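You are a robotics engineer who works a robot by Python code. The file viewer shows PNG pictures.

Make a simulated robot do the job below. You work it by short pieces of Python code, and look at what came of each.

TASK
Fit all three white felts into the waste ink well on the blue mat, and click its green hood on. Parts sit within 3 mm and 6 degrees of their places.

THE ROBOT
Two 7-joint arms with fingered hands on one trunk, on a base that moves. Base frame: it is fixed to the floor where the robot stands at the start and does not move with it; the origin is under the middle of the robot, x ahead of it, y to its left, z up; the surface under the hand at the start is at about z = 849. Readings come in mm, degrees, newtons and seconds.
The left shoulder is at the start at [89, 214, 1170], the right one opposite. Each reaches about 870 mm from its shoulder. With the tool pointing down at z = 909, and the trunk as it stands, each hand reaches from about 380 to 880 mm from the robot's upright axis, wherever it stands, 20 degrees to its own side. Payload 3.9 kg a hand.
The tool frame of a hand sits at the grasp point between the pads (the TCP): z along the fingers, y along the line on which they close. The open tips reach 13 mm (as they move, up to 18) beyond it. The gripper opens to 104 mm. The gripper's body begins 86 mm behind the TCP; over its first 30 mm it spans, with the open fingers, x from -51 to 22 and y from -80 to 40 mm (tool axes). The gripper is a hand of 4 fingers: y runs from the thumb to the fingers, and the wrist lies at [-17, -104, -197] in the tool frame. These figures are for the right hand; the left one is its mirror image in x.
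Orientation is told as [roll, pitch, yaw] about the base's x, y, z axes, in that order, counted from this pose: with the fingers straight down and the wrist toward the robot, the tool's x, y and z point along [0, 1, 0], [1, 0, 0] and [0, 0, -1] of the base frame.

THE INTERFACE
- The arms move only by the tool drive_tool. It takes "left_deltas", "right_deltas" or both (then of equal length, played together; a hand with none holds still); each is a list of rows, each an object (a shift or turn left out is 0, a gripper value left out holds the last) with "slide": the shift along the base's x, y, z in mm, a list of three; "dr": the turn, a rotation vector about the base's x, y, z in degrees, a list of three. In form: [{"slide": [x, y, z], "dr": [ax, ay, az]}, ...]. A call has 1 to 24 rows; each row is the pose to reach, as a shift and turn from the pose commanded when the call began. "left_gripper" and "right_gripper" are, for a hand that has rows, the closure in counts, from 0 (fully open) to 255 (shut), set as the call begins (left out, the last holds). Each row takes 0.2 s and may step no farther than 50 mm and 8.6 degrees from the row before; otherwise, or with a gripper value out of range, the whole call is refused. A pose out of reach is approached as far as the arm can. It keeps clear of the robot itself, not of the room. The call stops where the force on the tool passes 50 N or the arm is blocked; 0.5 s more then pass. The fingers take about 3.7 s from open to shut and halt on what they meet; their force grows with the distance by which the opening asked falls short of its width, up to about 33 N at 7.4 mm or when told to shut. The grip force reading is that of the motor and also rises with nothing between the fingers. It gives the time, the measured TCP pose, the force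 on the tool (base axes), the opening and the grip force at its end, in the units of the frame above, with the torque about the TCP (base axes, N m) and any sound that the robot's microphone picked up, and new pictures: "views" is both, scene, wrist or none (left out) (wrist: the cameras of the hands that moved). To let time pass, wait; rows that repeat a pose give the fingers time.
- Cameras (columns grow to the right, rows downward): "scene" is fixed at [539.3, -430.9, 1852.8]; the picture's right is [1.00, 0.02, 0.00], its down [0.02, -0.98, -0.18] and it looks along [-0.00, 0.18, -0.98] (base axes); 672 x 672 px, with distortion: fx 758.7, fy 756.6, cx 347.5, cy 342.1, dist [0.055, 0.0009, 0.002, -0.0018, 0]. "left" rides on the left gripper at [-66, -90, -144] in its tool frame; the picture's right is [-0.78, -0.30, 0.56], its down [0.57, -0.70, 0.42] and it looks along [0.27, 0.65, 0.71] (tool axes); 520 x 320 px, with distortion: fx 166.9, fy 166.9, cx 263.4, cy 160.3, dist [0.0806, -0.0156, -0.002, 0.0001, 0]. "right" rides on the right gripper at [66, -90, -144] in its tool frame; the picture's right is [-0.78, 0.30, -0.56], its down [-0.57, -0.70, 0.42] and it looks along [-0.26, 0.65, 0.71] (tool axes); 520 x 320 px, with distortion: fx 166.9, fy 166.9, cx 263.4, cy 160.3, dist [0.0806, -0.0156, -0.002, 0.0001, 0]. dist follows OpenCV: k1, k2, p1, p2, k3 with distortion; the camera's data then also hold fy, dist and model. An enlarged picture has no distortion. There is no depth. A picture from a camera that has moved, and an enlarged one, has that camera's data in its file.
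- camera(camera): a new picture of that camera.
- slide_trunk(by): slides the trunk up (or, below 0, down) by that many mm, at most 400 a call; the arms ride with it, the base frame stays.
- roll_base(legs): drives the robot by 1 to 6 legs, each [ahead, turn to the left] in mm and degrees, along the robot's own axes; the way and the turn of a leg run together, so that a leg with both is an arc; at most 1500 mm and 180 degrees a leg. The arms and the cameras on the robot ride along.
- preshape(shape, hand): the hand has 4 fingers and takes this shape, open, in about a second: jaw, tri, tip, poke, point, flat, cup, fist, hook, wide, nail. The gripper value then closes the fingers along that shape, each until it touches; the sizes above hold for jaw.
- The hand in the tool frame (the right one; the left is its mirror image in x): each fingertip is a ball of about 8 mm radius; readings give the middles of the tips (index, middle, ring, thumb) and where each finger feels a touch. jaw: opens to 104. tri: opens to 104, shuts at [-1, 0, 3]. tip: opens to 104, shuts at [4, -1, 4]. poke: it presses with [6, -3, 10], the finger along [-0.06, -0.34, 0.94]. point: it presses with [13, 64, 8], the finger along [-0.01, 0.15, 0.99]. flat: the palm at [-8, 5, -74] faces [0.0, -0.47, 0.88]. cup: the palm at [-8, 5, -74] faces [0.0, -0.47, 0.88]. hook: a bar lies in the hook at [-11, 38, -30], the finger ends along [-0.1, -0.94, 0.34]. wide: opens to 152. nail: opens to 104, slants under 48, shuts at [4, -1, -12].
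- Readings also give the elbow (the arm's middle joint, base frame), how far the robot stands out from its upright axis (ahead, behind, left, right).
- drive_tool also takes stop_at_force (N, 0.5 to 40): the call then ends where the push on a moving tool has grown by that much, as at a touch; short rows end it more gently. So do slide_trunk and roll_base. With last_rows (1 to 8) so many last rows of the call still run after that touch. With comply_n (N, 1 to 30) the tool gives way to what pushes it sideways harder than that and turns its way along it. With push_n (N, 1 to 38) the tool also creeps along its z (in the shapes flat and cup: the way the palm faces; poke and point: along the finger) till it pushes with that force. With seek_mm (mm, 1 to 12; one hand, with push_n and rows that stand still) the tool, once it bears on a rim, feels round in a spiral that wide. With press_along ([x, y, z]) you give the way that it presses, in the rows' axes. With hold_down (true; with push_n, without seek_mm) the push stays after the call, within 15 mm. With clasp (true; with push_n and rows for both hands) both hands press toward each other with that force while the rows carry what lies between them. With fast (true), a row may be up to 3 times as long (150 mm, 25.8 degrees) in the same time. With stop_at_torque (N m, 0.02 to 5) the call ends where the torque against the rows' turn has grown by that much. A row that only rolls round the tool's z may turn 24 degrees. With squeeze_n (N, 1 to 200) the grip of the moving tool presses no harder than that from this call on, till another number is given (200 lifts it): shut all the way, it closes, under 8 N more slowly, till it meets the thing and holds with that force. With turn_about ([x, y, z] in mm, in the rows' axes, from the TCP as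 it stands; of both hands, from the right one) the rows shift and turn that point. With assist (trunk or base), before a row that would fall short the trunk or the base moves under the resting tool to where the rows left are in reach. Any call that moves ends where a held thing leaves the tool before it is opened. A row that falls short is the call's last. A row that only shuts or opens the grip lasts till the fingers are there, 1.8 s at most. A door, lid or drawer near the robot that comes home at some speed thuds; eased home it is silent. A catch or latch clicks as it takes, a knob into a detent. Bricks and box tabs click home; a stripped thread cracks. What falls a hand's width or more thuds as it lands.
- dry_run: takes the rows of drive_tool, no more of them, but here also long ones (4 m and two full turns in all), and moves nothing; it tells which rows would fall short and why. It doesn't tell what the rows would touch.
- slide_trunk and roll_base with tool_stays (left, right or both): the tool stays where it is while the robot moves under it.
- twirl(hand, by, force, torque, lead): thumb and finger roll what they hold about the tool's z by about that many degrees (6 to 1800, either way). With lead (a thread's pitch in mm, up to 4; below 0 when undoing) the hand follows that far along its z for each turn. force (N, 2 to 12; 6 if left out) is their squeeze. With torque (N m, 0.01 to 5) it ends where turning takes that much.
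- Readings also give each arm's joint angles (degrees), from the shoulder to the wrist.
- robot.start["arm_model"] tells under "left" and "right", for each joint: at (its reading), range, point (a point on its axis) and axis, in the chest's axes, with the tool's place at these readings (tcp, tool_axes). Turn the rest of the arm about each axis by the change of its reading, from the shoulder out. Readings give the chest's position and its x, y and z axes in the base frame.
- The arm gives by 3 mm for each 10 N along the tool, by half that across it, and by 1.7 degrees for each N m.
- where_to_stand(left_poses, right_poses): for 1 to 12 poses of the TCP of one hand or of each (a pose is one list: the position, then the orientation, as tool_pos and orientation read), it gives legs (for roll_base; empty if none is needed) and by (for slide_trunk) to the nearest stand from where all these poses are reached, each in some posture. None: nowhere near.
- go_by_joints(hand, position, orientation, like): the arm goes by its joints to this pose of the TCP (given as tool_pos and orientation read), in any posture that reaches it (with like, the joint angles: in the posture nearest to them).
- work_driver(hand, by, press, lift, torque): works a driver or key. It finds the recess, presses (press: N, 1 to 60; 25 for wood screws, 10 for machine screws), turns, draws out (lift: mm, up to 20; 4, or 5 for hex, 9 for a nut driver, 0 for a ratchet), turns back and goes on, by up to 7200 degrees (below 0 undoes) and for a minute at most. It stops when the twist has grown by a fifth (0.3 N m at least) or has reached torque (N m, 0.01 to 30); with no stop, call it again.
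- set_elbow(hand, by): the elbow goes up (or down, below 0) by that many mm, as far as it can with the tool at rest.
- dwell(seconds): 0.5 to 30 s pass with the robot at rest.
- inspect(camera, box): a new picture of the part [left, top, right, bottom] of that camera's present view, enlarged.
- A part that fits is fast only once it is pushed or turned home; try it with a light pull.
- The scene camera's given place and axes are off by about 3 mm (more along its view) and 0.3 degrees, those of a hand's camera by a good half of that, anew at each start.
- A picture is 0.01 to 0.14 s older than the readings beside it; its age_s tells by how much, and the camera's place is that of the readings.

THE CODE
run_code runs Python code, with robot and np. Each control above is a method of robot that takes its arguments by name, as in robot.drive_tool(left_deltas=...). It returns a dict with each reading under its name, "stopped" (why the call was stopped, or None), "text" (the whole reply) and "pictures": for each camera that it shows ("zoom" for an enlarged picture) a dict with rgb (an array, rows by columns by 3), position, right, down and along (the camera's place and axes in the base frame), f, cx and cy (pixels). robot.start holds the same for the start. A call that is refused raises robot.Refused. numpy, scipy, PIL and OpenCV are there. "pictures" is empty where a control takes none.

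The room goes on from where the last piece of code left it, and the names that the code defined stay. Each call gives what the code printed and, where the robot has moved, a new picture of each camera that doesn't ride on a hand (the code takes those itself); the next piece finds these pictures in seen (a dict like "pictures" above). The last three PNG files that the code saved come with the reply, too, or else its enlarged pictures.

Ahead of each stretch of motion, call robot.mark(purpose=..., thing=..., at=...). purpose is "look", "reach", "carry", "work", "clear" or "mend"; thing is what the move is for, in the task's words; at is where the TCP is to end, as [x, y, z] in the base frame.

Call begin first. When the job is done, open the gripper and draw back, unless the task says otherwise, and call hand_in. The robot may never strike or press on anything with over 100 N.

Request:
begin()

```text
The code runs in /workdir/runs/start0.
time: 0.0
left_tool_pos: [551.6, -79.2, 1199.7]
left_orientation: [0.0, 0.0, -0.1]
left_wrist_force: [-0.3, 0.8, -0.6]
left_torque: [0.01, 0.03, 0.02]
left_width: 103.3
left_grip_force: 0.1
left_shape: jaw
left_fingertips: [[-11.5, 59.1, 2.7], [11.4, 59.6, 3.9], [34.3, 60.5, 0.4], [0.2, -60.5, 0.8]]
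left_joint angles: [114.7, 38.5, -69.3, 74.9, -97.8, 91.0, -118.9]
left_elbow: [338.2, 256.3, 1316.6]
right_tool_pos: [368.4, -448.3, 1195.2]
right_orientation: [0.0, 0.1, 0.0]
right_wrist_force: [-0.1, -1.3, -0.4]
right_torque: [0.04, 0.01, -0.01]
right_width: 103.8
right_grip_force: 0.1
right_shape: jaw
right_fingertips: [[12.0, 59.1, 3.5], [-11.9, 60.2, 4.0], [-35.1, 59.2, -0.4], [-0.5, -59.9, 0.8]]
right_joint angles: [3.2, 73.2, 56.1, 125.4, 89.8, -115.2, 23.9]
right_elbow: [95.9, -509.2, 1081.8]
trunk travel left (down, up): [-595.0, 345.0]
robot x, y, heading: [-0.9, 1.2, -0.3]
stands out: [628.0, 235.0, 321.0, 576.0]
chest position: [0.1, -0.6, 1142.0]
chest axes: [[1.0, 0.0, -0.0002], [0.0, 1.0, 0.0002], [0.0002, -0.0002, 1.0]]
at 0 s; pictures: scene
```

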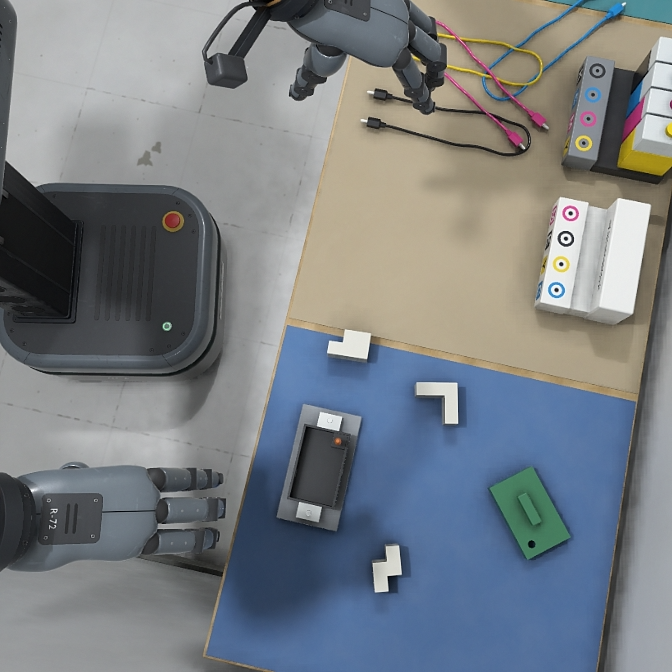

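```python
from PIL import Image
import cv2
print(robot.start.keys())
print({k:v for k,v in robot.start['pictures']['scene'].items() if k!='rgb'})
Z={}
for n,b in dict(well=[255,395,395,535],f12=[320,305,470,455],f3=[345,528,425,608]).items():
    r=robot.inspect(camera='scene',box=b)
    Z[n]=r['pictures']['zoom']
    print({k:v for k,v in Z[n].items() if k!='rgb'},Z[n]['rgb'].shape)
```

```text
dict_keys(['stopped', 'text', 'time', 'left_tool_pos', 'left_orientation', 'left_wrist_force', 'left_torque', 'left_width', 'left_grip_force', 'left_shape', 'left_fingertips', 'left_joint angles', 'left_elbow', 'right_tool_pos', 'right_orientation', 'right_wrist_force', 'right_torque', 'right_width', 'right_grip_force', 'right_shape', 'right_fingertips', 'right_joint angles', 'right_elbow', 'trunk travel left (down, up)', 'robot x, y, heading', 'stands out', 'chest position', 'chest axes', 'pictures', 'arm_model'])
{'position': array([ 539.3, -430.9, 1852.8]), 'right': array([0.9998, 0.0195, 0.    ]), 'down': array([ 0.0192, -0.9843, -0.1752]), 'along': array([-0.0034,  0.1752, -0.9845]), 'f': 758.7, 'cx': 347.5, 'cy': 342.1, 'fy': 756.6, 'dist': array([ 0.055 ,  0.0009,  0.002 , -0.0018,  0.    ]), 'model': 'radial', 'age_s': 0.08}
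{'position': array([ 539.3, -430.9, 1852.8]), 'right': array([0.9998, 0.0195, 0.    ]), 'down': array([ 0.0192, -0.9843, -0.1752]), 'along': array([-0.0034,  0.1752, -0.9845]), 'f': 3647.5, 'cx': 443.6, 'cy': -253.9, 'age_s': 0.08} (672, 672, 3)
{'position': array([ 539.3, -430.9, 1852.8]), 'right': array([0.9998, 0.0195, 0.    ]), 'down': array([ 0.0192, -0.9843, -0.1752]), 'along': array([-0.0034,  0.1752, -0.9845]), 'f': 3395.4, 'cx': 123.3, 'cy': 166.4, 'age_s': 0.08} (672, 672, 3)
{'position': array([ 539.3, -430.9, 1852.8]), 'right': array([0.9998, 0.0195, 0.    ]), 'down': array([ 0.0192, -0.9843, -0.1752]), 'along': array([-0.0034,  0.1752, -0.9845]), 'f': 6403.8, 'cx': 19.9, 'cy': -1562.5, 'age_s': 0.08} (672, 672, 3)
at 0 s; pictures: 002_zoom.png, 003_zoom.png, 004_zoom.png
```

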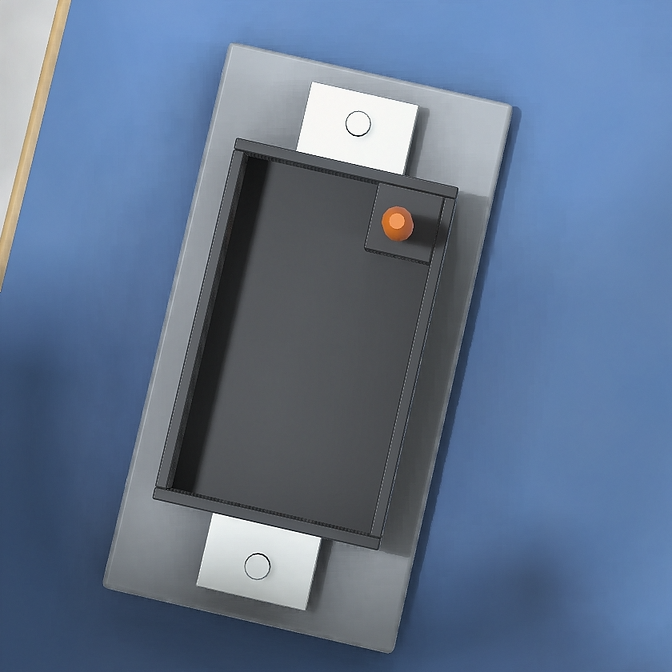

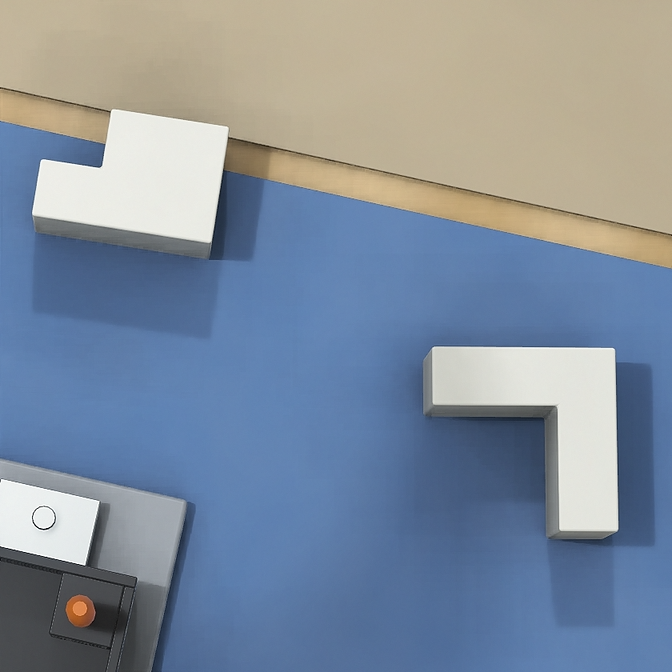

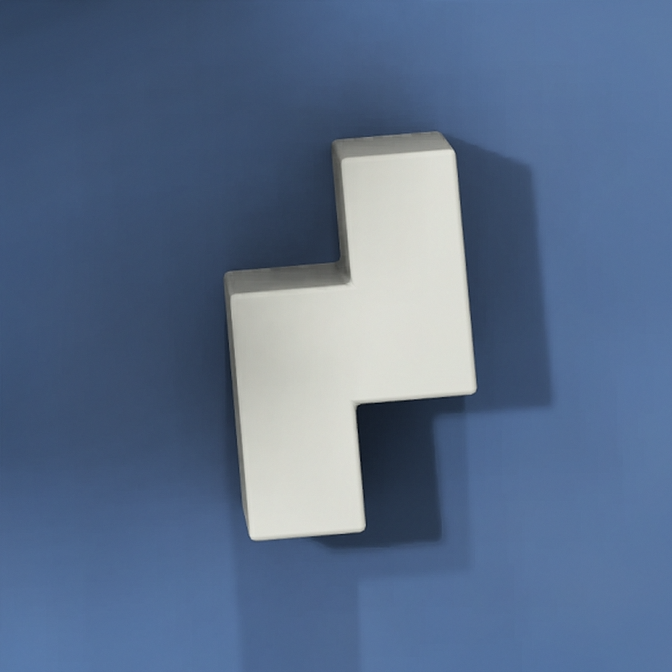

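```python
for n,b in dict(hood=[475,455,587,567],P=[315,312,385,382],V=[402,368,472,438]).items():
    r=robot.inspect(camera='scene',box=b)
    Z[n]=r['pictures']['zoom']
    print({k:v for k,v in Z[n].items() if k in('f','cx','cy')},Z[n]['rgb'].shape)
print(robot.start['arm_model'])
```

```text
{'f': 4572.8, 'cx': -764.0, 'cy': -677.1} (672, 672, 3)
{'f': 7269.5, 'cx': 311.7, 'cy': 288.9} (672, 672, 3)
{'f': 7278.0, 'cx': -521.9, 'cy': -248.7} (672, 672, 3)
{'left': {'at': [114.7, 38.53, -69.29, 74.92, -97.78, 90.95, -118.86], 'range': [[-66.0, 170.0], [-23.0, 147.0], [-147.0, 147.0], [2.0, 144.0], [-164.0, 164.0], [-115.0, 115.0], [-172.0, 172.0]], 'point': [[69.8, 153.7, 0.1], [88.5, 214.6, 27.9], [161.9, 234.8, 69.5], [338.0, 253.0, 172.1], [402.1, 171.8, 217.5], [446.2, -60.9, 255.5], [479.3, -60.9, 211.6]], 'axis': [[0.0, -0.9554, -0.2954], [-0.4181, -0.2683, 0.8679], [-0.8461, -0.2327, -0.4795], [0.5079, -0.0795, -0.8577], [-0.376, 0.8754, -0.3038], [0.6991, 0.4832, 0.5271], [-0.6019, -0.0004, 0.7986]], 'slides': [False, False, False, False, False, False, False], 'tcp': [550.6, -77.6, 59.0], 'tool_axes': [[-0.0007, 1.0, 0.0], [1.0, 0.0007, 0.0001], [0.0001, 0.0, -1.0]]}, 'right': {'at': [3.17, 73.2, 56.09, 125.41, 89.84, -115.17, 23.88], 'range': [[-66.0, 170.0], [-23.0, 147.0], [-147.0, 147.0], [2.0, 144.0], [-164.0, 164.0], [-115.0, 115.0], [-172.0, 172.0]], 'point': [[69.8, -153.4, 0.1], [71.0, -222.9, 0.1], [73.6, -305.9, -24.8], [95.4, -506.5, -58.6], [149.2, -493.8, 40.0], [263.0, -465.1, 249.1], [296.1, -465.1, 205.2]], 'axis': [[0.0, -0.9553, 0.2957], [-0.9985, -0.0164, -0.053], [0.031, -0.9571, -0.288], [-0.8544, -0.1749, 0.4894], [0.4048, 0.3665, 0.8377], [0.3234, -0.9143, 0.2437], [0.6019, 0.0001, -0.7985]], 'slides': [False, False, False, False, False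, False, False], 'tcp': [367.4, -448.3, 52.6], 'tool_axes': [[-0.0002, 1.0, 0.0], [1.0, 0.0002, 0.0002], [0.0002, 0.0, -1.0]]}}
at 0 s; pictures: 005_zoom.png, 006_zoom.png, 007_zoom.png
```

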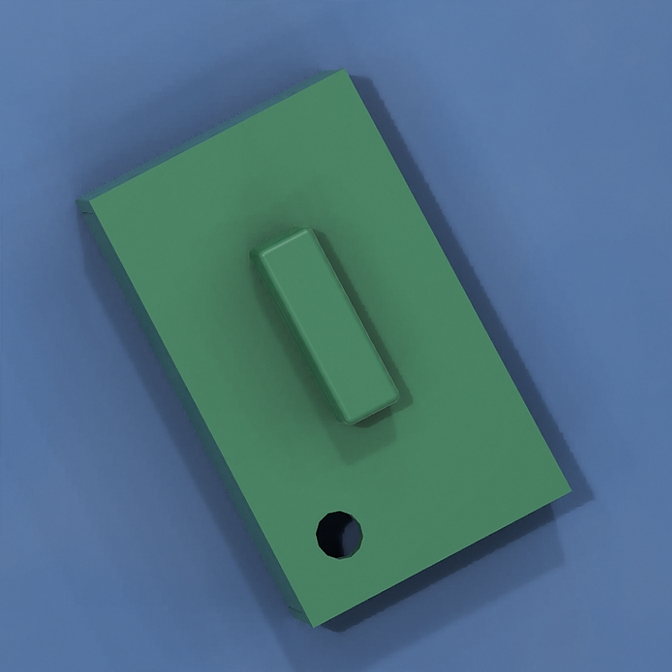

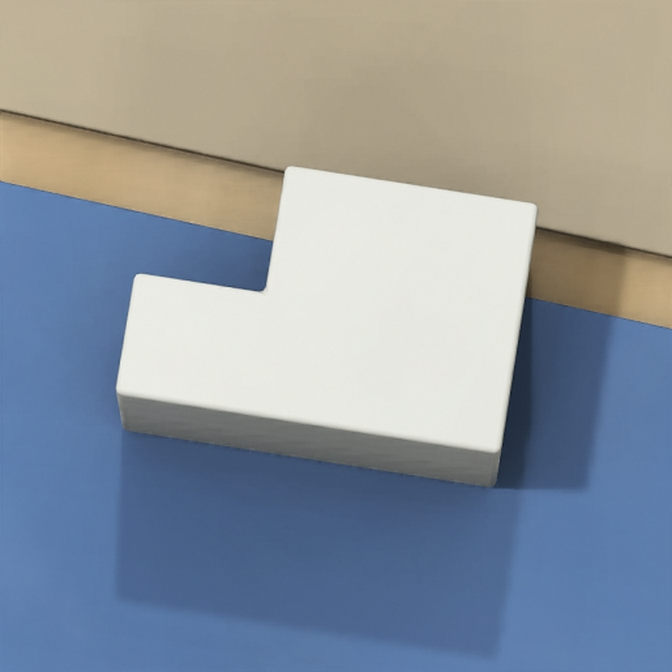

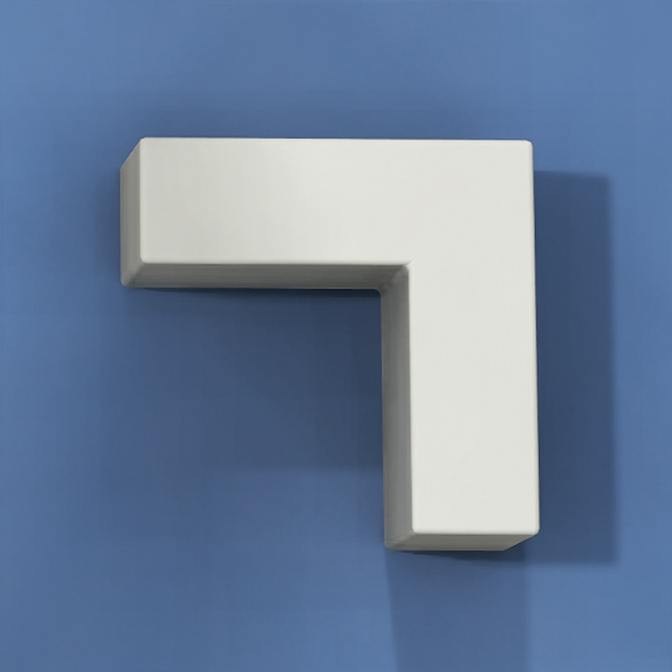

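```python
W0={}
for c in ['left','right']:
    r=robot.camera(camera=c); W0[c]=r['pictures'][c]
    print({k:v for k,v in W0[c].items() if k!='rgb'})
    Image.fromarray(W0[c]['rgb']).resize((1040,640),Image.LANCZOS).save(f'w_{c}.png')
```

```text
{'position': array([ 459.5, -145.2, 1345.2]), 'right': array([-0.2954, -0.7753, -0.5583]), 'down': array([-0.7023,  0.5724, -0.4233]), 'along': array([ 0.6477,  0.2671, -0.7136]), 'f': 166.9, 'cx': 263.4, 'cy': 160.3, 'fy': 166.9, 'dist': array([ 0.0806, -0.0156, -0.002 ,  0.0001,  0.    ]), 'model': 'radial', 'age_s': 0.074}
{'position': array([ 278.2, -383.5, 1336.6]), 'right': array([ 0.2964, -0.7754,  0.5575]), 'down': array([-0.7   , -0.5735, -0.4256]), 'along': array([ 0.6498, -0.2641, -0.7128]), 'f': 166.9, 'cx': 263.4, 'cy': 160.3, 'fy': 166.9, 'dist': array([ 0.0806, -0.0156, -0.002 ,  0.0001,  0.    ]), 'model': 'radial', 'age_s': 0.096}
at 0 s; pictures: w_left.png, w_right.png
```

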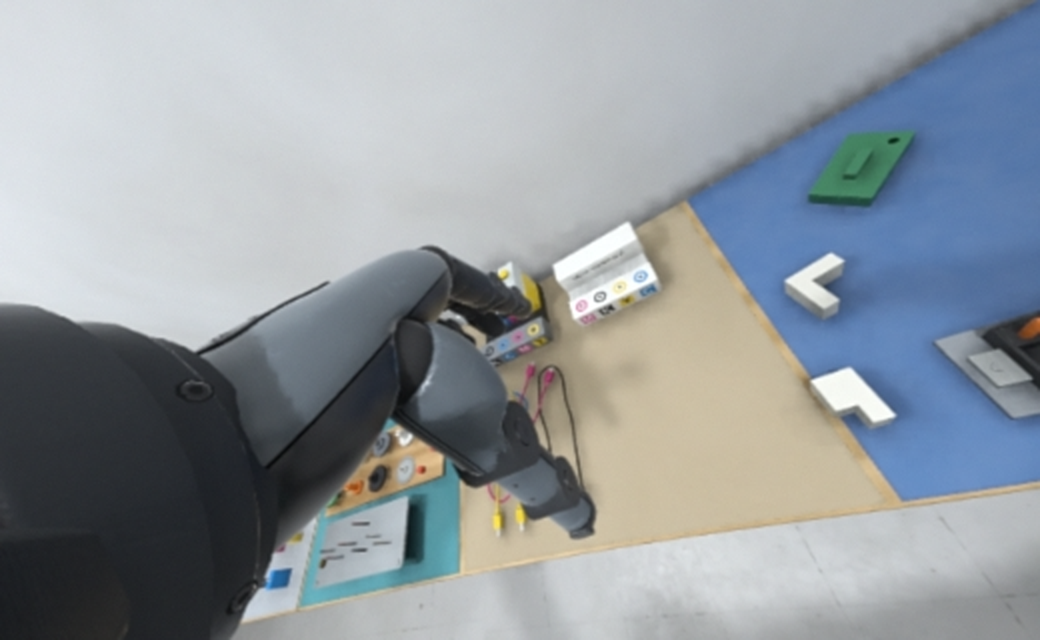

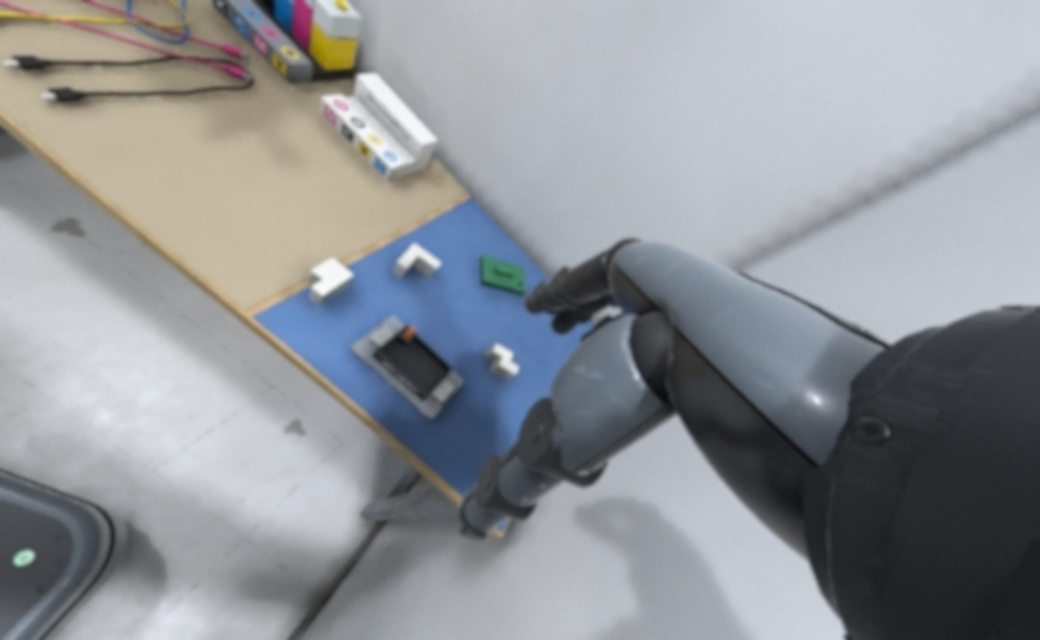

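```python
for n,(c,b) in dict(Rwell=('right',[170,150,238,218]),Lhood=('left',[398,52,462,116]),Lwell=('left',[456,148,520,212])).items():
    r=robot.inspect(camera=c,box=b)
    Z[n]=r['pictures']['zoom']
    print({k:v for k,v in Z[n].items() if k!='rgb'},Z[n]['rgb'].shape)
```

```text
{'position': array([ 278.2, -383.5, 1336.6]), 'right': array([ 0.2964, -0.7754,  0.5575]), 'down': array([-0.7   , -0.5735, -0.4256]), 'along': array([ 0.6498, -0.2641, -0.7128]), 'f': 794.6, 'cx': 537.1, 'cy': 48.7, 'age_s': 0.096} (321, 520, 3)
{'position': array([ 459.5, -145.2, 1345.2]), 'right': array([-0.2954, -0.7753, -0.5583]), 'down': array([-0.7023,  0.5724, -0.4233]), 'along': array([ 0.6477,  0.2671, -0.7136]), 'f': 881.6, 'cx': -559.9, 'cy': 535.7, 'age_s': 0.074} (321, 520, 3)
{'position': array([ 459.5, -145.2, 1345.2]), 'right': array([-0.2954, -0.7753, -0.5583]), 'down': array([-0.7023,  0.5724, -0.4233]), 'along': array([ 0.6477,  0.2671, -0.7136]), 'f': 899.7, 'cx': -815.2, 'cy': 59.7, 'age_s': 0.074} (321, 520, 3)
at 0 s; pictures: 010_zoom.png, 011_zoom.png, 012_zoom.png
```

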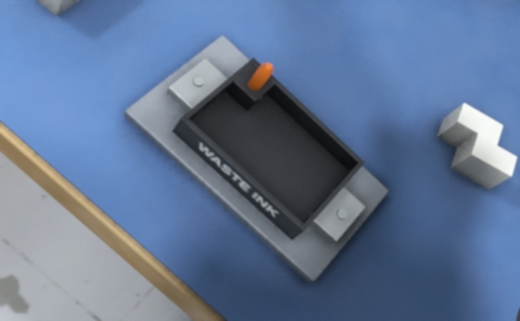

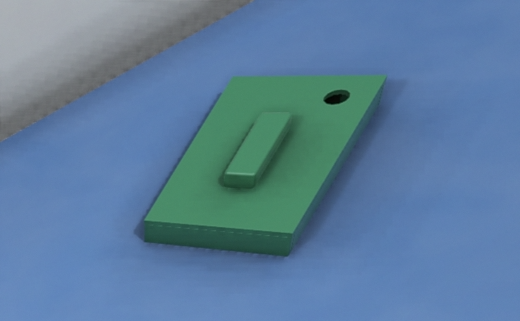

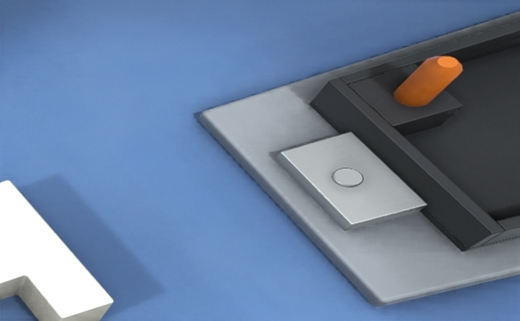

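```python
for n,(c,b) in dict(RPV=('right',[148,100,228,180]),LPV=('left',[372,120,472,220]),RS=('right',[215,120,290,195])).items():
    r=robot.inspect(camera=c,box=b)
    Z[n]=r['pictures']['zoom']
    print({k:v for k,v in Z[n].items() if k!='rgb'},Z[n]['rgb'].shape)
```

```text
{'position': array([ 278.2, -383.5, 1336.6]), 'right': array([ 0.2964, -0.7754,  0.5575]), 'down': array([-0.7   , -0.5735, -0.4256]), 'along': array([ 0.6498, -0.2641, -0.7128]), 'f': 677.8, 'cx': 557.5, 'cy': 241.1, 'age_s': 0.096} (321, 520, 3)
{'position': array([ 459.5, -145.2, 1345.2]), 'right': array([-0.2954, -0.7753, -0.5583]), 'down': array([-0.7023,  0.5724, -0.4233]), 'along': array([ 0.6477,  0.2671, -0.7136]), 'f': 554.5, 'cx': -234.9, 'cy': 128.9, 'age_s': 0.074} (321, 520, 3)
{'position': array([ 278.2, -383.5, 1336.6]), 'right': array([ 0.2964, -0.7754,  0.5575]), 'down': array([-0.7   , -0.5735, -0.4256]), 'along': array([ 0.6498, -0.2641, -0.7128]), 'f': 717.3, 'cx': 306.2, 'cy': 172.0, 'age_s': 0.096} (321, 520, 3)
at 0 s; pictures: 013_zoom.png, 014_zoom.png, 015_zoom.png
```

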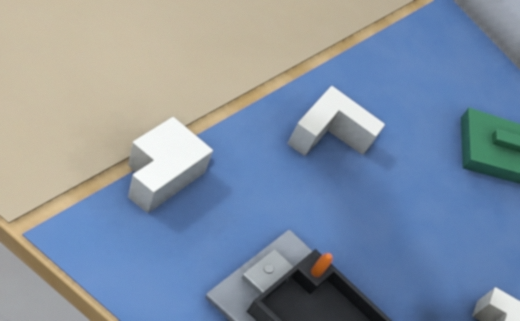

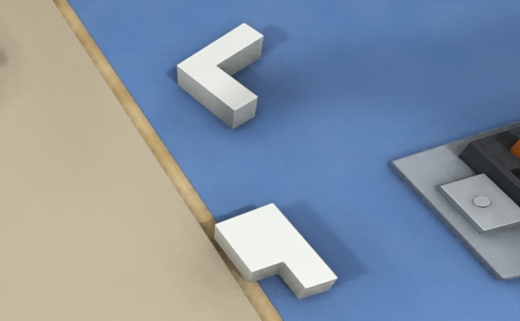

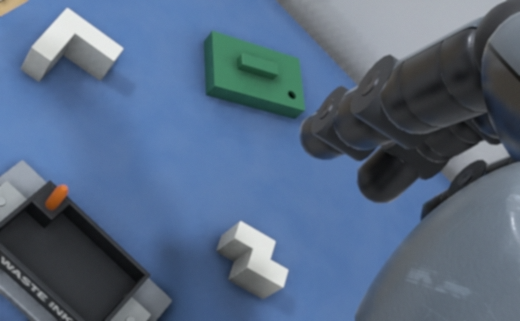

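```python
def axes(p):
    R=np.array([p['right'],p['down'],p['along']],float)
    U,_,Vt=np.linalg.svd(R); return U@Vt
def ray(p,u,v):
    if 'dist' in p:
        K=np.array([[p['f'],0,p['cx']],[0,p['fy'],p['cy']],[0,0,1]])
        x,y=cv2.undistortPoints(np.array([[[u,v]]],float),K,np.array(p['dist']))[0,0]
    else: x,y=(u-p['cx'])/p['f'],(v-p['cy'])/p['f']
    d=axes(p).T@np.array([x,y,1.]); return np.array(p['position'],float),d/np.linalg.norm(d)
def proj(p,P):
    P=np.atleast_2d(P); c=(P-np.array(p['position']))@axes(p).T
    if 'dist' in p:
        K=np.array([[p['f'],0,p['cx']],[0,p['fy'],p['cy']],[0,0,1]])
        return cv2.projectPoints(c,np.zeros(3),np.zeros(3),K,np.array(p['dist']))[0][:,0]
    return np.c_[c[:,0]/c[:,2]*p['f']+p['cx'],c[:,1]/c[:,2]*p['f']+p['cy']]
def onz(p,u,v,z):
    o,d=ray(p,u,v); return o+d*(z-o[2])/d[2]
def tri(obs):
    A=np.zeros((3,3));b=np.zeros(3);rs=[ray(*o) for o in obs]
    for o,d in rs:
        M=np.eye(3)-np.outer(d,d);A+=M;b+=M@o
    X=np.linalg.solve(A,b)
    return X,[round(float(np.linalg.norm(np.cross(X-o,d))),1) for o,d in rs]
np.set_printoptions(precision=2,suppress=True,linewidth=150)
T={
'P_top_far_left':[('P',287,166),('RPV',174,117),('LPV',253,272)],
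'P_top_c2':[('P',537,204),('RPV',174,117),('LPV',215,225)],
'P_top_c3':[('P',499,452),('RPV',213,152),('LPV',274,203)],
'P_top_c4':[('P',116,393),('RPV',152,192),('LPV',337,278)],
'P_bot_c4':[('P',123,430),('RPV',148,212),('LPV',329,290)],
'V_top_outer':[('V',532,140),('RPV',332,86),('LPV',178,66)],
'V_top_e1':[('V',540,533),('RPV',384,126),('LPV',245,23)],
'V_top_e2':[('V',141,263),('RPV',313,136),('LPV',257,97)],
'V_bot_e2':[('V',122,286),('RPV',304,155),('LPV',253,117)],
'hood_hole':[('hood',339,535),('RS',292,95),('Lhood',336,97)],
'hood_c1':[('hood',346,69),('RS',212,32),('Lhood',145,220)],
'hood_c2':[('hood',90,200),('RS',212,87),('Lhood',293,234)],
'hood_c3':[('hood',314,627),('RS',305,108),('Lhood',386,76)],
'hood_c4':[('hood',571,490),('RS',300,57),('Lhood',233,76)],
'hood_b2':[('hood',77,201),('Lhood',289,255)],
'handle1':[('hood',309,229),('Lhood',223,174)],
'handle2':[('hood',259,253),('Lhood',256,175)],
'post_top':[('well',397,220),('Rwell',268,66),('Lwell',447,62)],
'plate_c1':[('well',514,105),('Rwell',222,36),('Lwell',198,113)],
'plate_c2':[('well',230,44),('Rwell',126,110),('Lwell',381,301)],
'rim_c1':[('well',458,187),('Rwell',254,58),('Lwell',329,80)],
'rim_c2':[('well',236,139),('Rwell',180,119),('Lwell',497,234)],
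'rim_c3':[('well',153,499),('Rwell',304,229)],
'rim_c4':[('well',379,549),('Rwell',364,165)],
'block_c':[('well',365,248),('Rwell',254,101),('Lwell',462,105)],
}
for k,v in T.items():
    print(k,*tri([(Z[n],u,w) for n,u,w in v]))
```

```text
P_top_far_left [ 536.28 -247.    912.23] [3.8, 17.9, 15.7]
P_top_c2 [ 567.91 -246.32  880.8 ] [1.7, 4.2, 2.8]
P_top_c3 [ 562.96 -280.83  879.98] [1.7, 3.7, 2.2]
P_top_c4 [ 511.19 -272.88  879.96] [1.5, 3.0, 2.1]
P_bot_c4 [ 511.31 -273.08  850.27] [1.4, 3.8, 2.9]
V_top_outer [ 679.43 -309.19  880.87] [1.3, 4.3, 3.1]
V_top_e1 [ 680.42 -361.93  879.06] [1.5, 3.6, 2.2]
V_top_e2 [ 627.43 -325.58  879.44] [1.2, 2.3, 1.9]
V_bot_e2 [ 627.79 -325.56  849.22] [1.5, 3.7, 3.0]
hood_hole [ 772.7  -509.3   866.68] [1.4, 4.2, 3.1]
hood_c1 [ 776.47 -413.57  865.22] [1.7, 4.1, 2.6]
hood_c2 [ 721.43 -441.51  864.57] [1.1, 2.8, 1.8]
hood_c3 [ 766.64 -526.9   868.17] [1.0, 4.2, 3.7]
hood_c4 [ 820.85 -498.86  868.33] [1.1, 4.6, 3.7]
hood_b2 [ 721.51 -440.92  846.44] [0.2, 0.2]
handle1 [ 766.08 -445.11  872.5 ] [0.9, 0.9]
handle2 [ 754.56 -450.67  873.64] [0.1, 0.1]
post_top [ 527.81 -387.43  906.91] [1.5, 3.3, 2.3]
plate_c1 [ 558.44 -353.23  854.2 ] [1.6, 3.7, 2.5]
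plate_c2 [ 480.86 -337.84  856.59] [1.8, 3.6, 2.5]
rim_c1 [ 543.47 -377.54  878.9 ] [1.8, 3.9, 2.4]
rim_c2 [ 483.83 -365.57  878.79] [1.3, 3.3, 2.2]
rim_c3 [ 464.37 -459.53  888.72] [0.8, 0.8]
rim_c4 [ 522.79 -472.3   883.22] [1.8, 1.8]
block_c [ 519.02 -393.52  878.3 ] [1.4, 3.1, 2.1]
at 0 s; pictures: none, as the robot has not moved
```

```python
import itertools
pcs=dict(P=[(0,0),(1,0),(2,0),(1,1),(2,1)],V=[(0,2),(1,2),(2,2),(2,1),(2,0)],S=[(1,2),(1,1),(0,1),(0,0)])
free={(i,j) for i in range(3) for j in range(5)}-{(2,4)}
def places(c,flip=False):
    out=[]
    for fl in ([0,1] if flip else [0]):
      cc=[(-x,y) if fl else (x,y) for x,y in c]
      for k in range(4):
        mx=min(x for x,y in cc);my=min(y for x,y in cc)
        for dx in range(3):
            for dy in range(5):
                s=frozenset((x-mx+dx,y-my+dy) for x,y in cc)
                if s<=free: out.append((k*90,fl,s))
        cc=[(-y,x) for x,y in cc]
    return out
for a,b,c in itertools.product(*[places(pcs[k],True) for k in 'PVS']):
    if len(a[2]|b[2]|c[2])==14 and b[1]==0:
        print('P',a[:2],'V',b[:2],'S',c[:2])
        for j in range(4,-1,-1): print(''.join('P' if (i,j) in a[2] else 'V' if (i,j) in b[2] else 'S' if (i,j) in c[2] else '#' for i in range(3)))
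for n,pts,z in [('P',[(287,166),(537,204),(499,452),(116,393),(135,273),(267,292)],879),
 ('V',[(141,138),(532,140),(540,533),(413,533),(410,264),(141,263)],879),
 ('f3',[(341,157),(456,149),(477,393),(356,404),(366,532),(249,541),(231,294),(351,283)],879),
 ('well',[(236,139),(458,187),(379,549),(153,499),(245,152),(444,196),(372,536),(168,490),(365,248),(378,182),(432,262)],879),
 ('hood',[(346,69),(571,490),(314,627),(90,200),(339,535)],866)]:
    X=np.array([onz(Z[n],u,v,z) for u,v in pts]);print(n);
    d=np.roll(X,-1,0)-X
    print(np.c_[X[:,:2],np.linalg.norm(d,axis=1),np.degrees(np.arctan2(d[:,1],d[:,0]))])
```

```text
P (270, 0) V (270, 0) S (90, 0)
SS#
PSS
PPV
PPV
VVV
P (270, 0) V (270, 0) S (270, 0)
SS#
PSS
PPV
PPV
VVV
P
[[ 532.23 -240.65   34.5    -7.68]
 [ 566.41 -245.27   34.62  -97.75]
 [ 561.74 -279.57   52.57  172.25]
 [ 509.65 -272.48   16.74   82.5 ]
 [ 511.84 -255.89   18.16   -7.2 ]
 [ 529.86 -258.17   17.67   82.29]]
V
[[ 626.19 -308.75   52.63    0.82]
 [ 678.82 -307.99   52.73  -89.18]
 [ 679.58 -360.72   16.94 -178.88]
 [ 662.64 -361.05   35.99   90.47]
 [ 662.35 -325.06   36.1  -179.1 ]
 [ 626.25 -325.63   16.88   90.2 ]]
f3
[[ 588.27 -514.1    17.      4.97]
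 [ 605.21 -512.63   34.76  -84.49]
 [ 608.55 -547.23   17.81 -173.88]
 [ 590.85 -549.13   18.04  -84.77]
 [ 592.49 -567.09   17.13 -174.66]
 [ 575.43 -568.68   34.9    95.1 ]
 [ 572.33 -533.92   17.71    6.17]
 [ 589.94 -532.02   17.99   95.3 ]]
well
[[ 482.77 -364.86   60.41  -11.02]
 [ 542.07 -376.4    96.18 -101.3 ]
 [ 523.22 -470.72   60.52  168.92]
 [ 463.83 -459.09   93.33   76.72]
 [ 485.27 -368.26   54.18  -11.28]
 [ 538.4  -378.85   90.22 -100.91]
 [ 521.32 -467.44   54.7   168.69]
 [ 467.68 -456.71   81.08   51.86]
 [ 517.76 -392.94   17.7    80.09]
 [ 520.81 -375.5    25.47  -54.59]
 [ 535.56 -396.26   61.42  149.25]]
hood
[[ 775.42 -412.08   97.37  -62.37]
 [ 820.58 -498.35   61.64 -152.11]
 [ 766.1  -527.18   97.87  117.75]
 [ 720.54 -440.57   85.03  -52.98]
 [ 771.74 -508.45   96.44   87.81]]
at 0 s; pictures: none, as the robot has not moved
```

```python
def show(p,name,gamma=1.0,scale=1.5,crop=None):
    a=p['rgb'] if isinstance(p,dict) else p
    if crop: a=a[crop[1]:crop[3],crop[0]:crop[2]]
    a=(255*(a/255.)**gamma).astype(np.uint8)
    Image.fromarray(a).resize((int(a.shape[1]*scale),int(a.shape[0]*scale)),Image.BICUBIC).save(name+'.png')
for n,(c,b) in dict(wellA=('scene',[290,412,360,482]),wellB=('scene',[280,450,350,520]),wellF=('scene',[263,410,375,522])).items():
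    Z[n]=robot.inspect(camera=c,box=b)['pictures']['zoom']
Z['Rwell2']=robot.inspect(camera='right',box=[174,164,238,204])['pictures']['zoom']
show(Z['wellA'],'a',0.55);show(Z['wellB'],'b',0.55);show(Z['Lwell'],'c',0.55,2.4)
```

```text
at 0 s; pictures: a.png, b.png, c.png
```

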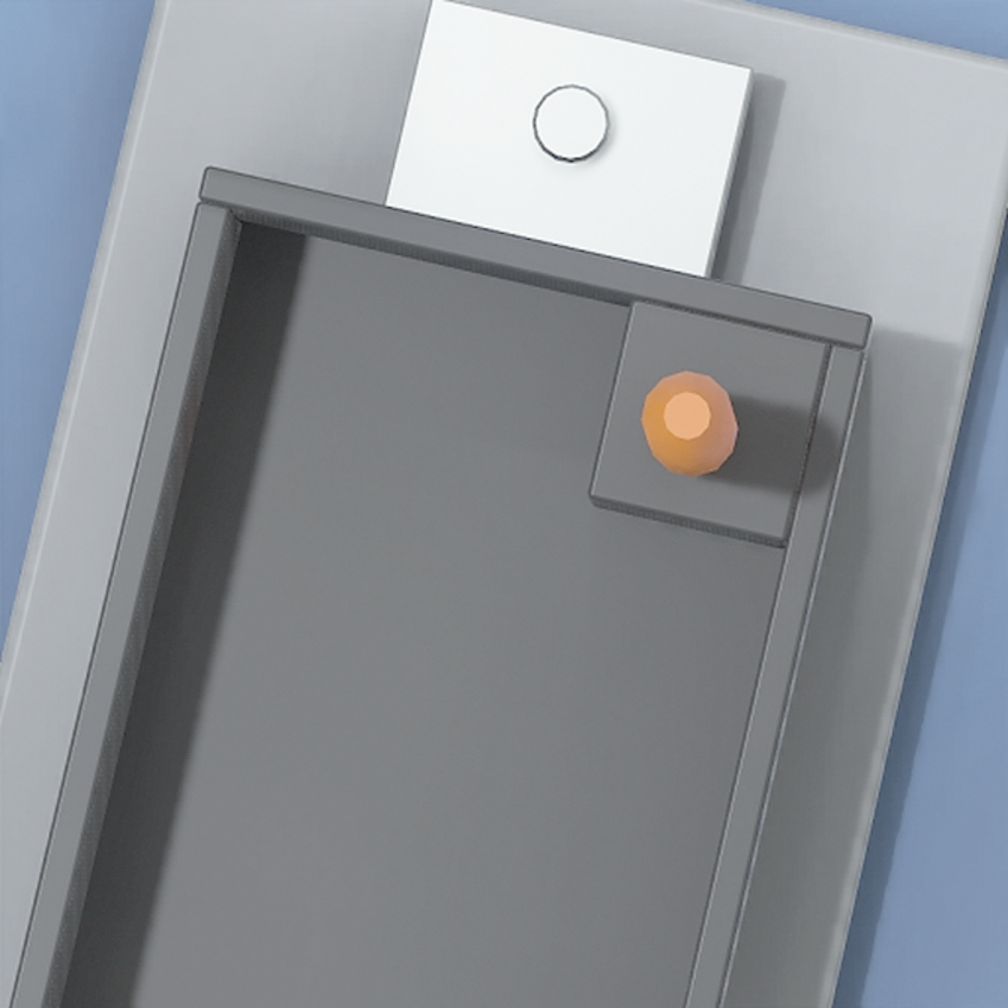

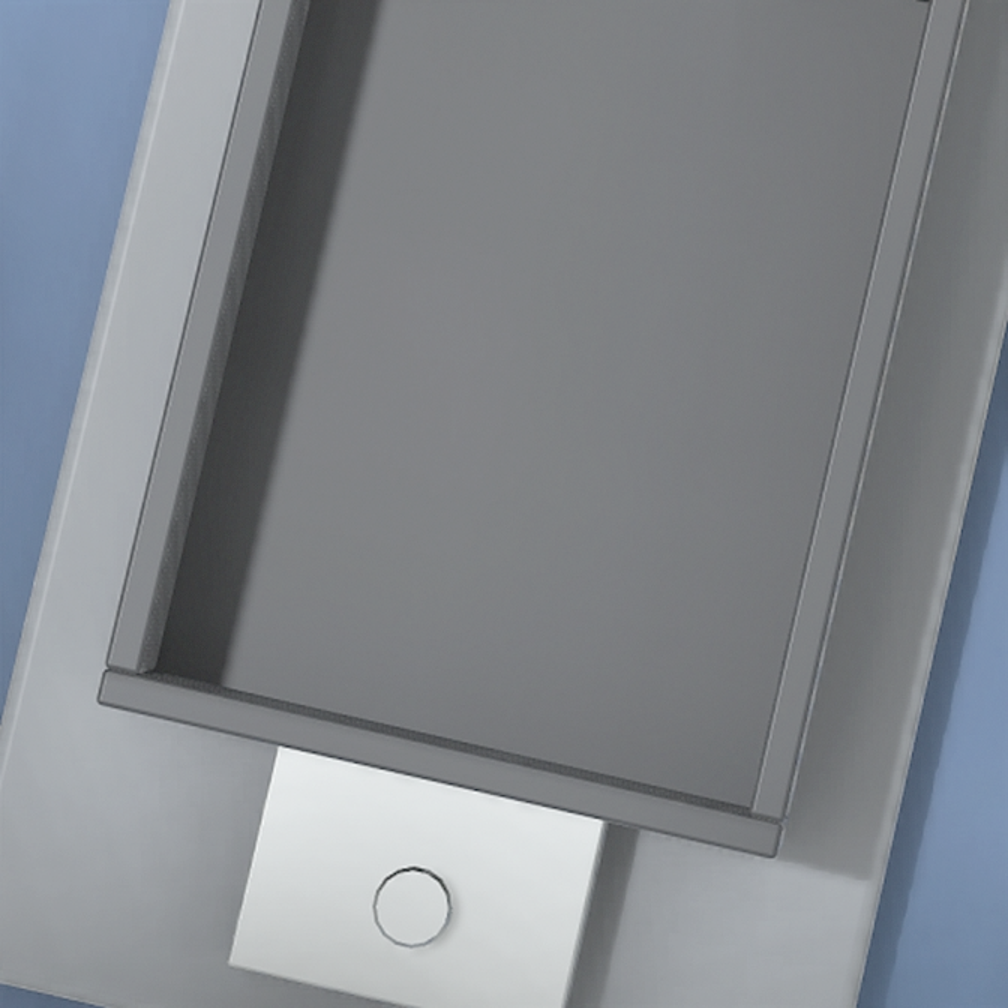

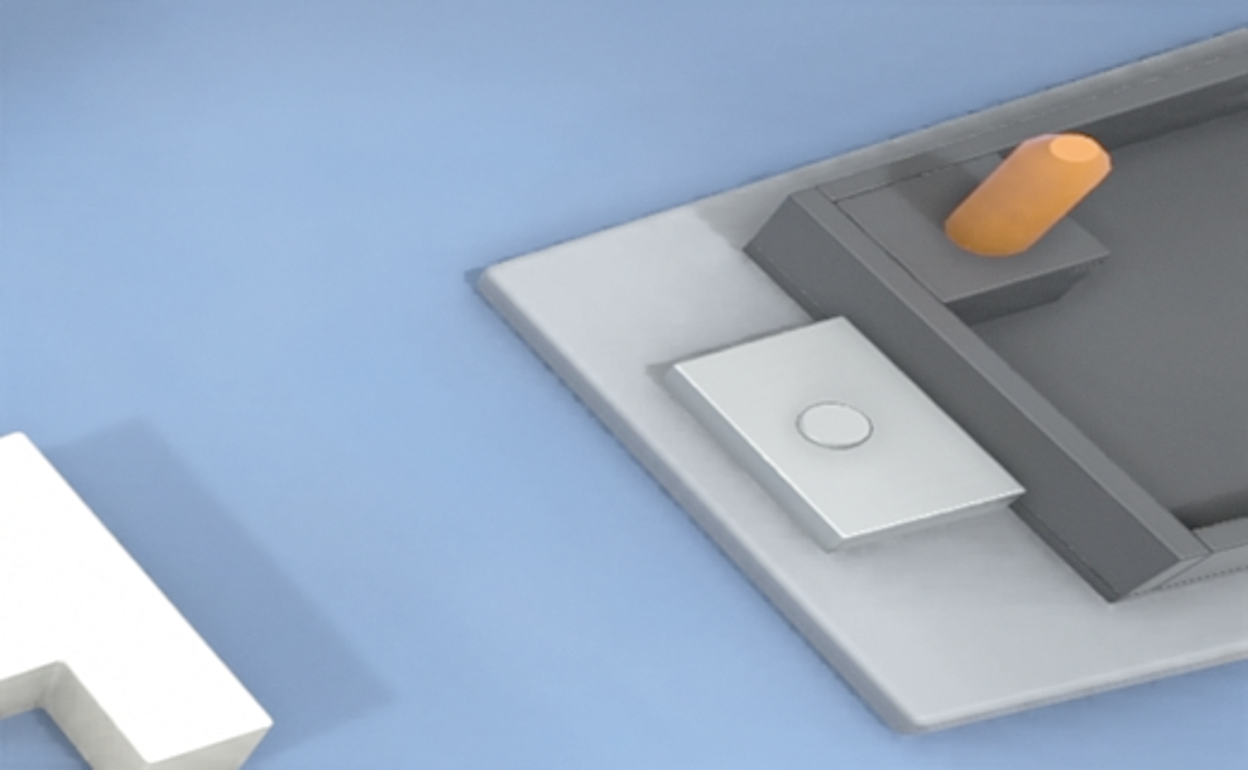

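```python
def up(u,v,s): return ((u+.5)/s-.5,(v+.5)/s-.5)
def zof(p,u,v,xy):
    o,d=ray(p,u,v); t=((np.array(xy)-o[:2])@d[:2])/(d[:2]@d[:2]); return o+t*d
L=Z['Lwell'];A=Z['wellA'];B=Z['wellB']
for n,a,l,lb in [('rim1',(872,315),(793,193),(745,250)),('rim2',(206,166),(1190,561),(1113,601)),('blk',(590,495),(1109,254),(1056,300)),('post',(687,415),(1074,149),None),('tab',(752,69),(674,366),(663,381)),('screw',(571,122),(836,424),None)]:
    X,e=tri([(A,*up(*a,1.5)),(L,*up(*l,2.4))]);print(n,X,e, zof(L,*up(*lb,2.4),X[:2]) if lb else '')
for zz in [877]:
  X=np.array([onz(A,*up(206,166,1.5),zz),onz(A,*up(873,315,1.5),zz),onz(B,*up(776,858,1.5),zz),onz(B,*up(96,703,1.5),zz)])
  d=np.roll(X,-1,0)-X;print(np.c_[X[:,:2],np.linalg.norm(d,axis=1),np.degrees(np.arctan2(d[:,1],d[:,0]))],X.mean(0))
  X=np.array([onz(A,*up(231,208,1.5),zz),onz(A,*up(832,343,1.5),zz),onz(B,*up(750,815,1.5),zz),onz(B,*up(139,674,1.5),zz)])
  d=np.roll(X,-1,0)-X;print(np.c_[X[:,:2],np.linalg.norm(d,axis=1),np.degrees(np.arctan2(d[:,1],d[:,0]))],X.mean(0))
for k,v in T.items():
    v=[o for o in v if o[0][0]!='R']
    if len(v)>1: print(k,*tri([(Z[n],u,w) for n,u,w in v]))
def dry(p,yaw):
    d=np.array(p)-np.array([368.4,-448.3,1195.2])
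    r=robot.dry_run(right_deltas=[dict(slide=d.tolist(),dr=[0,0,yaw])]);print(p,yaw,r['text'][:400])
for y in [-101,-11,79,169]: dry([503,-418,890],y)
for y in [-152,-62,28]: dry([770,-470,880],y)
for y in [1,91]: dry([665,-325,880],y)
for y in [-8,82]: dry([545,-260,880],y)
for y in [5,-85,95]: dry([590,-540,880],y)
show(Z['Lhood'],'a',0.7,2.4);show(Z['Rwell2'],'b',0.55,2.4)
```

```text
rim1 [ 542.6  -376.26  876.78] [0.5, 0.5] [ 542.95 -376.14  854.72]
rim2 [ 483.01 -364.31  876.55] [0.3, 0.3] [ 483.82 -364.22  855.18]
blk [ 518.11 -392.51  875.73] [0.6, 0.6] [ 518.64 -392.39  858.2 ]
post [ 527.   -386.61  904.26] [0.7, 0.7] 
tab [ 531.53 -353.47  861.56] [0.6, 0.6] [ 531.91 -353.33  855.15]
screw [ 515.33 -358.77  864.1 ] [0.6, 0.6] 
[[ 482.74 -364.4    60.72  -11.41]
 [ 542.25 -376.41   96.64 -101.45]
 [ 523.07 -471.13   60.84  168.57]
 [ 463.44 -459.07   96.61   78.48]] [ 502.88 -417.75  877.  ]
[[ 485.07 -368.08   54.69  -11.47]
 [ 538.67 -378.95   90.36 -101.45]
 [ 520.72 -467.51   54.73  168.41]
 [ 467.11 -456.51   90.24   78.52]] [ 502.89 -417.76  877.  ]
P_top_far_left [ 532.56 -240.36  878.23] [0.4, 0.4]
P_top_c2 [ 567.01 -244.64  877.22] [0.6, 0.6]
P_top_c3 [ 562.1  -279.31  878.29] [0.4, 0.4]
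P_top_c4 [ 510.29 -271.87  876.62] [0.7, 0.7]
P_bot_c4 [ 510.15 -271.96  844.41] [0.5, 0.5]
V_top_outer [ 679.17 -307.7   876.97] [0.1, 0.1]
V_top_e1 [ 679.98 -360.5   877.26] [0.2, 0.2]
V_top_e2 [ 627.21 -324.97  876.77] [0.9, 0.9]
V_bot_e2 [ 627.52 -324.69  844.1 ] [0.9, 0.9]
hood_hole [ 772.96 -508.39  863.01] [0.6, 0.6]
hood_c1 [ 776.25 -411.92  863.18] [0.2, 0.2]
hood_c2 [ 721.25 -440.5   862.98] [0.2, 0.2]
hood_c3 [ 767.43 -527.33  862.1 ] [0.5, 0.5]
hood_c4 [ 821.67 -498.35  863.18] [0.3, 0.3]
hood_b2 [ 721.51 -440.92  846.44] [0.2, 0.2]
handle1 [ 766.08 -445.11  872.5 ] [0.9, 0.9]
handle2 [ 754.56 -450.67  873.64] [0.1, 0.1]
post_top [ 527.02 -386.43  904.4 ] [0.6, 0.6]
plate_c1 [ 557.66 -352.    851.42] [0.6, 0.6]
plate_c2 [ 479.62 -336.95  852.53] [0.8, 0.8]
rim_c1 [ 542.65 -376.1   876.85] [0.6, 0.6]
rim_c2 [ 482.83 -364.62  876.09] [0.2, 0.2]
block_c [ 518.25 -392.66  875.78] [0.6, 0.6]
[503, -418, 890] -101 every row is in reach
right fingertips at the last pose, as now bent (base frame): [[503.0, -478.0, 886.0], [480.0, -475.0, 885.0], [457.0, -469.0, 889.0], [514.0, -359.0, 888.0]]
[503, -418, 890] -11 every row is in reach
right fingertips at the last pose, as now bent (base frame): [[562.0, -418.0, 886.0], [559.0, -440.0, 885.0], [553.0, -464.0, 889.0], [443.0, -407.0, 888.0]]
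[503, -418, 890] 79 every row is in reach
right fingertips at the last pose, as now bent (base frame): [[502.0, -358.0, 886.0], [524.0, -361.0, 885.0], [548.0, -367.0, 889.0], [491.0, -477.0, 888.0]]
[503, -418, 890] 169 every row is in reach
right fingertips at the last pose, as now bent (base frame): [[442.0, -419.0, 886.0], [445.0, -396.0, 885.0], [451.0, -373.0, 889.0], [561.0, -430.0, 888.0]]
[770, -470, 880] -152 right hand would fall short: row 1 (row 1: joint 1, 2 at its end (1 is at the shoulder); short by 210.0 mm and 62.0 degrees; no clear posture reaches the last pose from here; it does with the base 200.0 mm ahead and 0.0 to the left and the trunk moved by -150.0; with assist the robot looks for a place from which the rows are in reach)
right fingertips at the last pose, as now bent (base frame): [[
[770, -470, 880] -62 every row is in reach
right fingertips at the last pose, as now bent (base frame): [[808.0, -517.0, 876.0], [788.0, -528.0, 875.0], [766.0, -539.0, 879.0], [741.0, -417.0, 878.0]]
[770, -470, 880] 28 right hand would fall short: row 1 (row 1: the arm is stretched; short by 41.0 mm and 2.0 degrees; no clear posture reaches the last pose from here; it does with the base 100.0 mm ahead and 0.0 to the left; with assist the robot looks for a place from which the rows are in reach)
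right fingertips at the last pose, as now bent (base frame): [[816.0, -432.0, 876.0], [827.0, -452.0, 875.0], [838.0, -
[665, -325, 880] 1 every row is in reach
right fingertips at the last pose, as now bent (base frame): [[723.0, -312.0, 876.0], [724.0, -335.0, 875.0], [724.0, -359.0, 879.0], [604.0, -326.0, 878.0]]
[665, -325, 880] 91 every row is in reach
right fingertips at the last pose, as now bent (base frame): [[651.0, -266.0, 876.0], [674.0, -265.0, 875.0], [698.0, -266.0, 879.0], [665.0, -385.0, 878.0]]
[545, -260, 880] -8 every row is in reach
right fingertips at the last pose, as now bent (base frame): [[604.0, -257.0, 876.0], [602.0, -279.0, 875.0], [598.0, -303.0, 879.0], [485.0, -252.0, 878.0]]
[545, -260, 880] 82 every row is in reach
right fingertips at the last pose, as now bent (base frame): [[541.0, -200.0, 876.0], [563.0, -202.0, 875.0], [587.0, -207.0, 879.0], [536.0, -320.0, 878.0]]
[590, -540, 880] 5 every row is in reach
right fingertips at the last pose, as now bent (base frame): [[647.0, -523.0, 876.0], [650.0, -546.0, 875.0], [651.0, -570.0, 879.0], [529.0, -545.0, 878.0]]
[590, -540, 880] -85 every row is in reach
right fingertips at the last pose, as now bent (base frame): [[606.0, -598.0, 876.0], [584.0, -601.0, 875.0], [560.0, -602.0, 879.0], [584.0, -480.0, 878.0]]
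[590, -540, 880] 95 right hand would fall short: row 1 (row 1: the arm is stretched; short by 39.0 mm and 9.0 degrees; no clear posture reaches the last pose from here; it does with the base 200.0 mm ahead and 0.0 to the left; it does with the tool turned by [-19.0, -23.0, 0.0] degrees about the base axes; with assist the robot looks for a place from which the rows are in reach)
right fingertips at the last pose, as
at 0 s; pictures: scene, a.png, b.png
```

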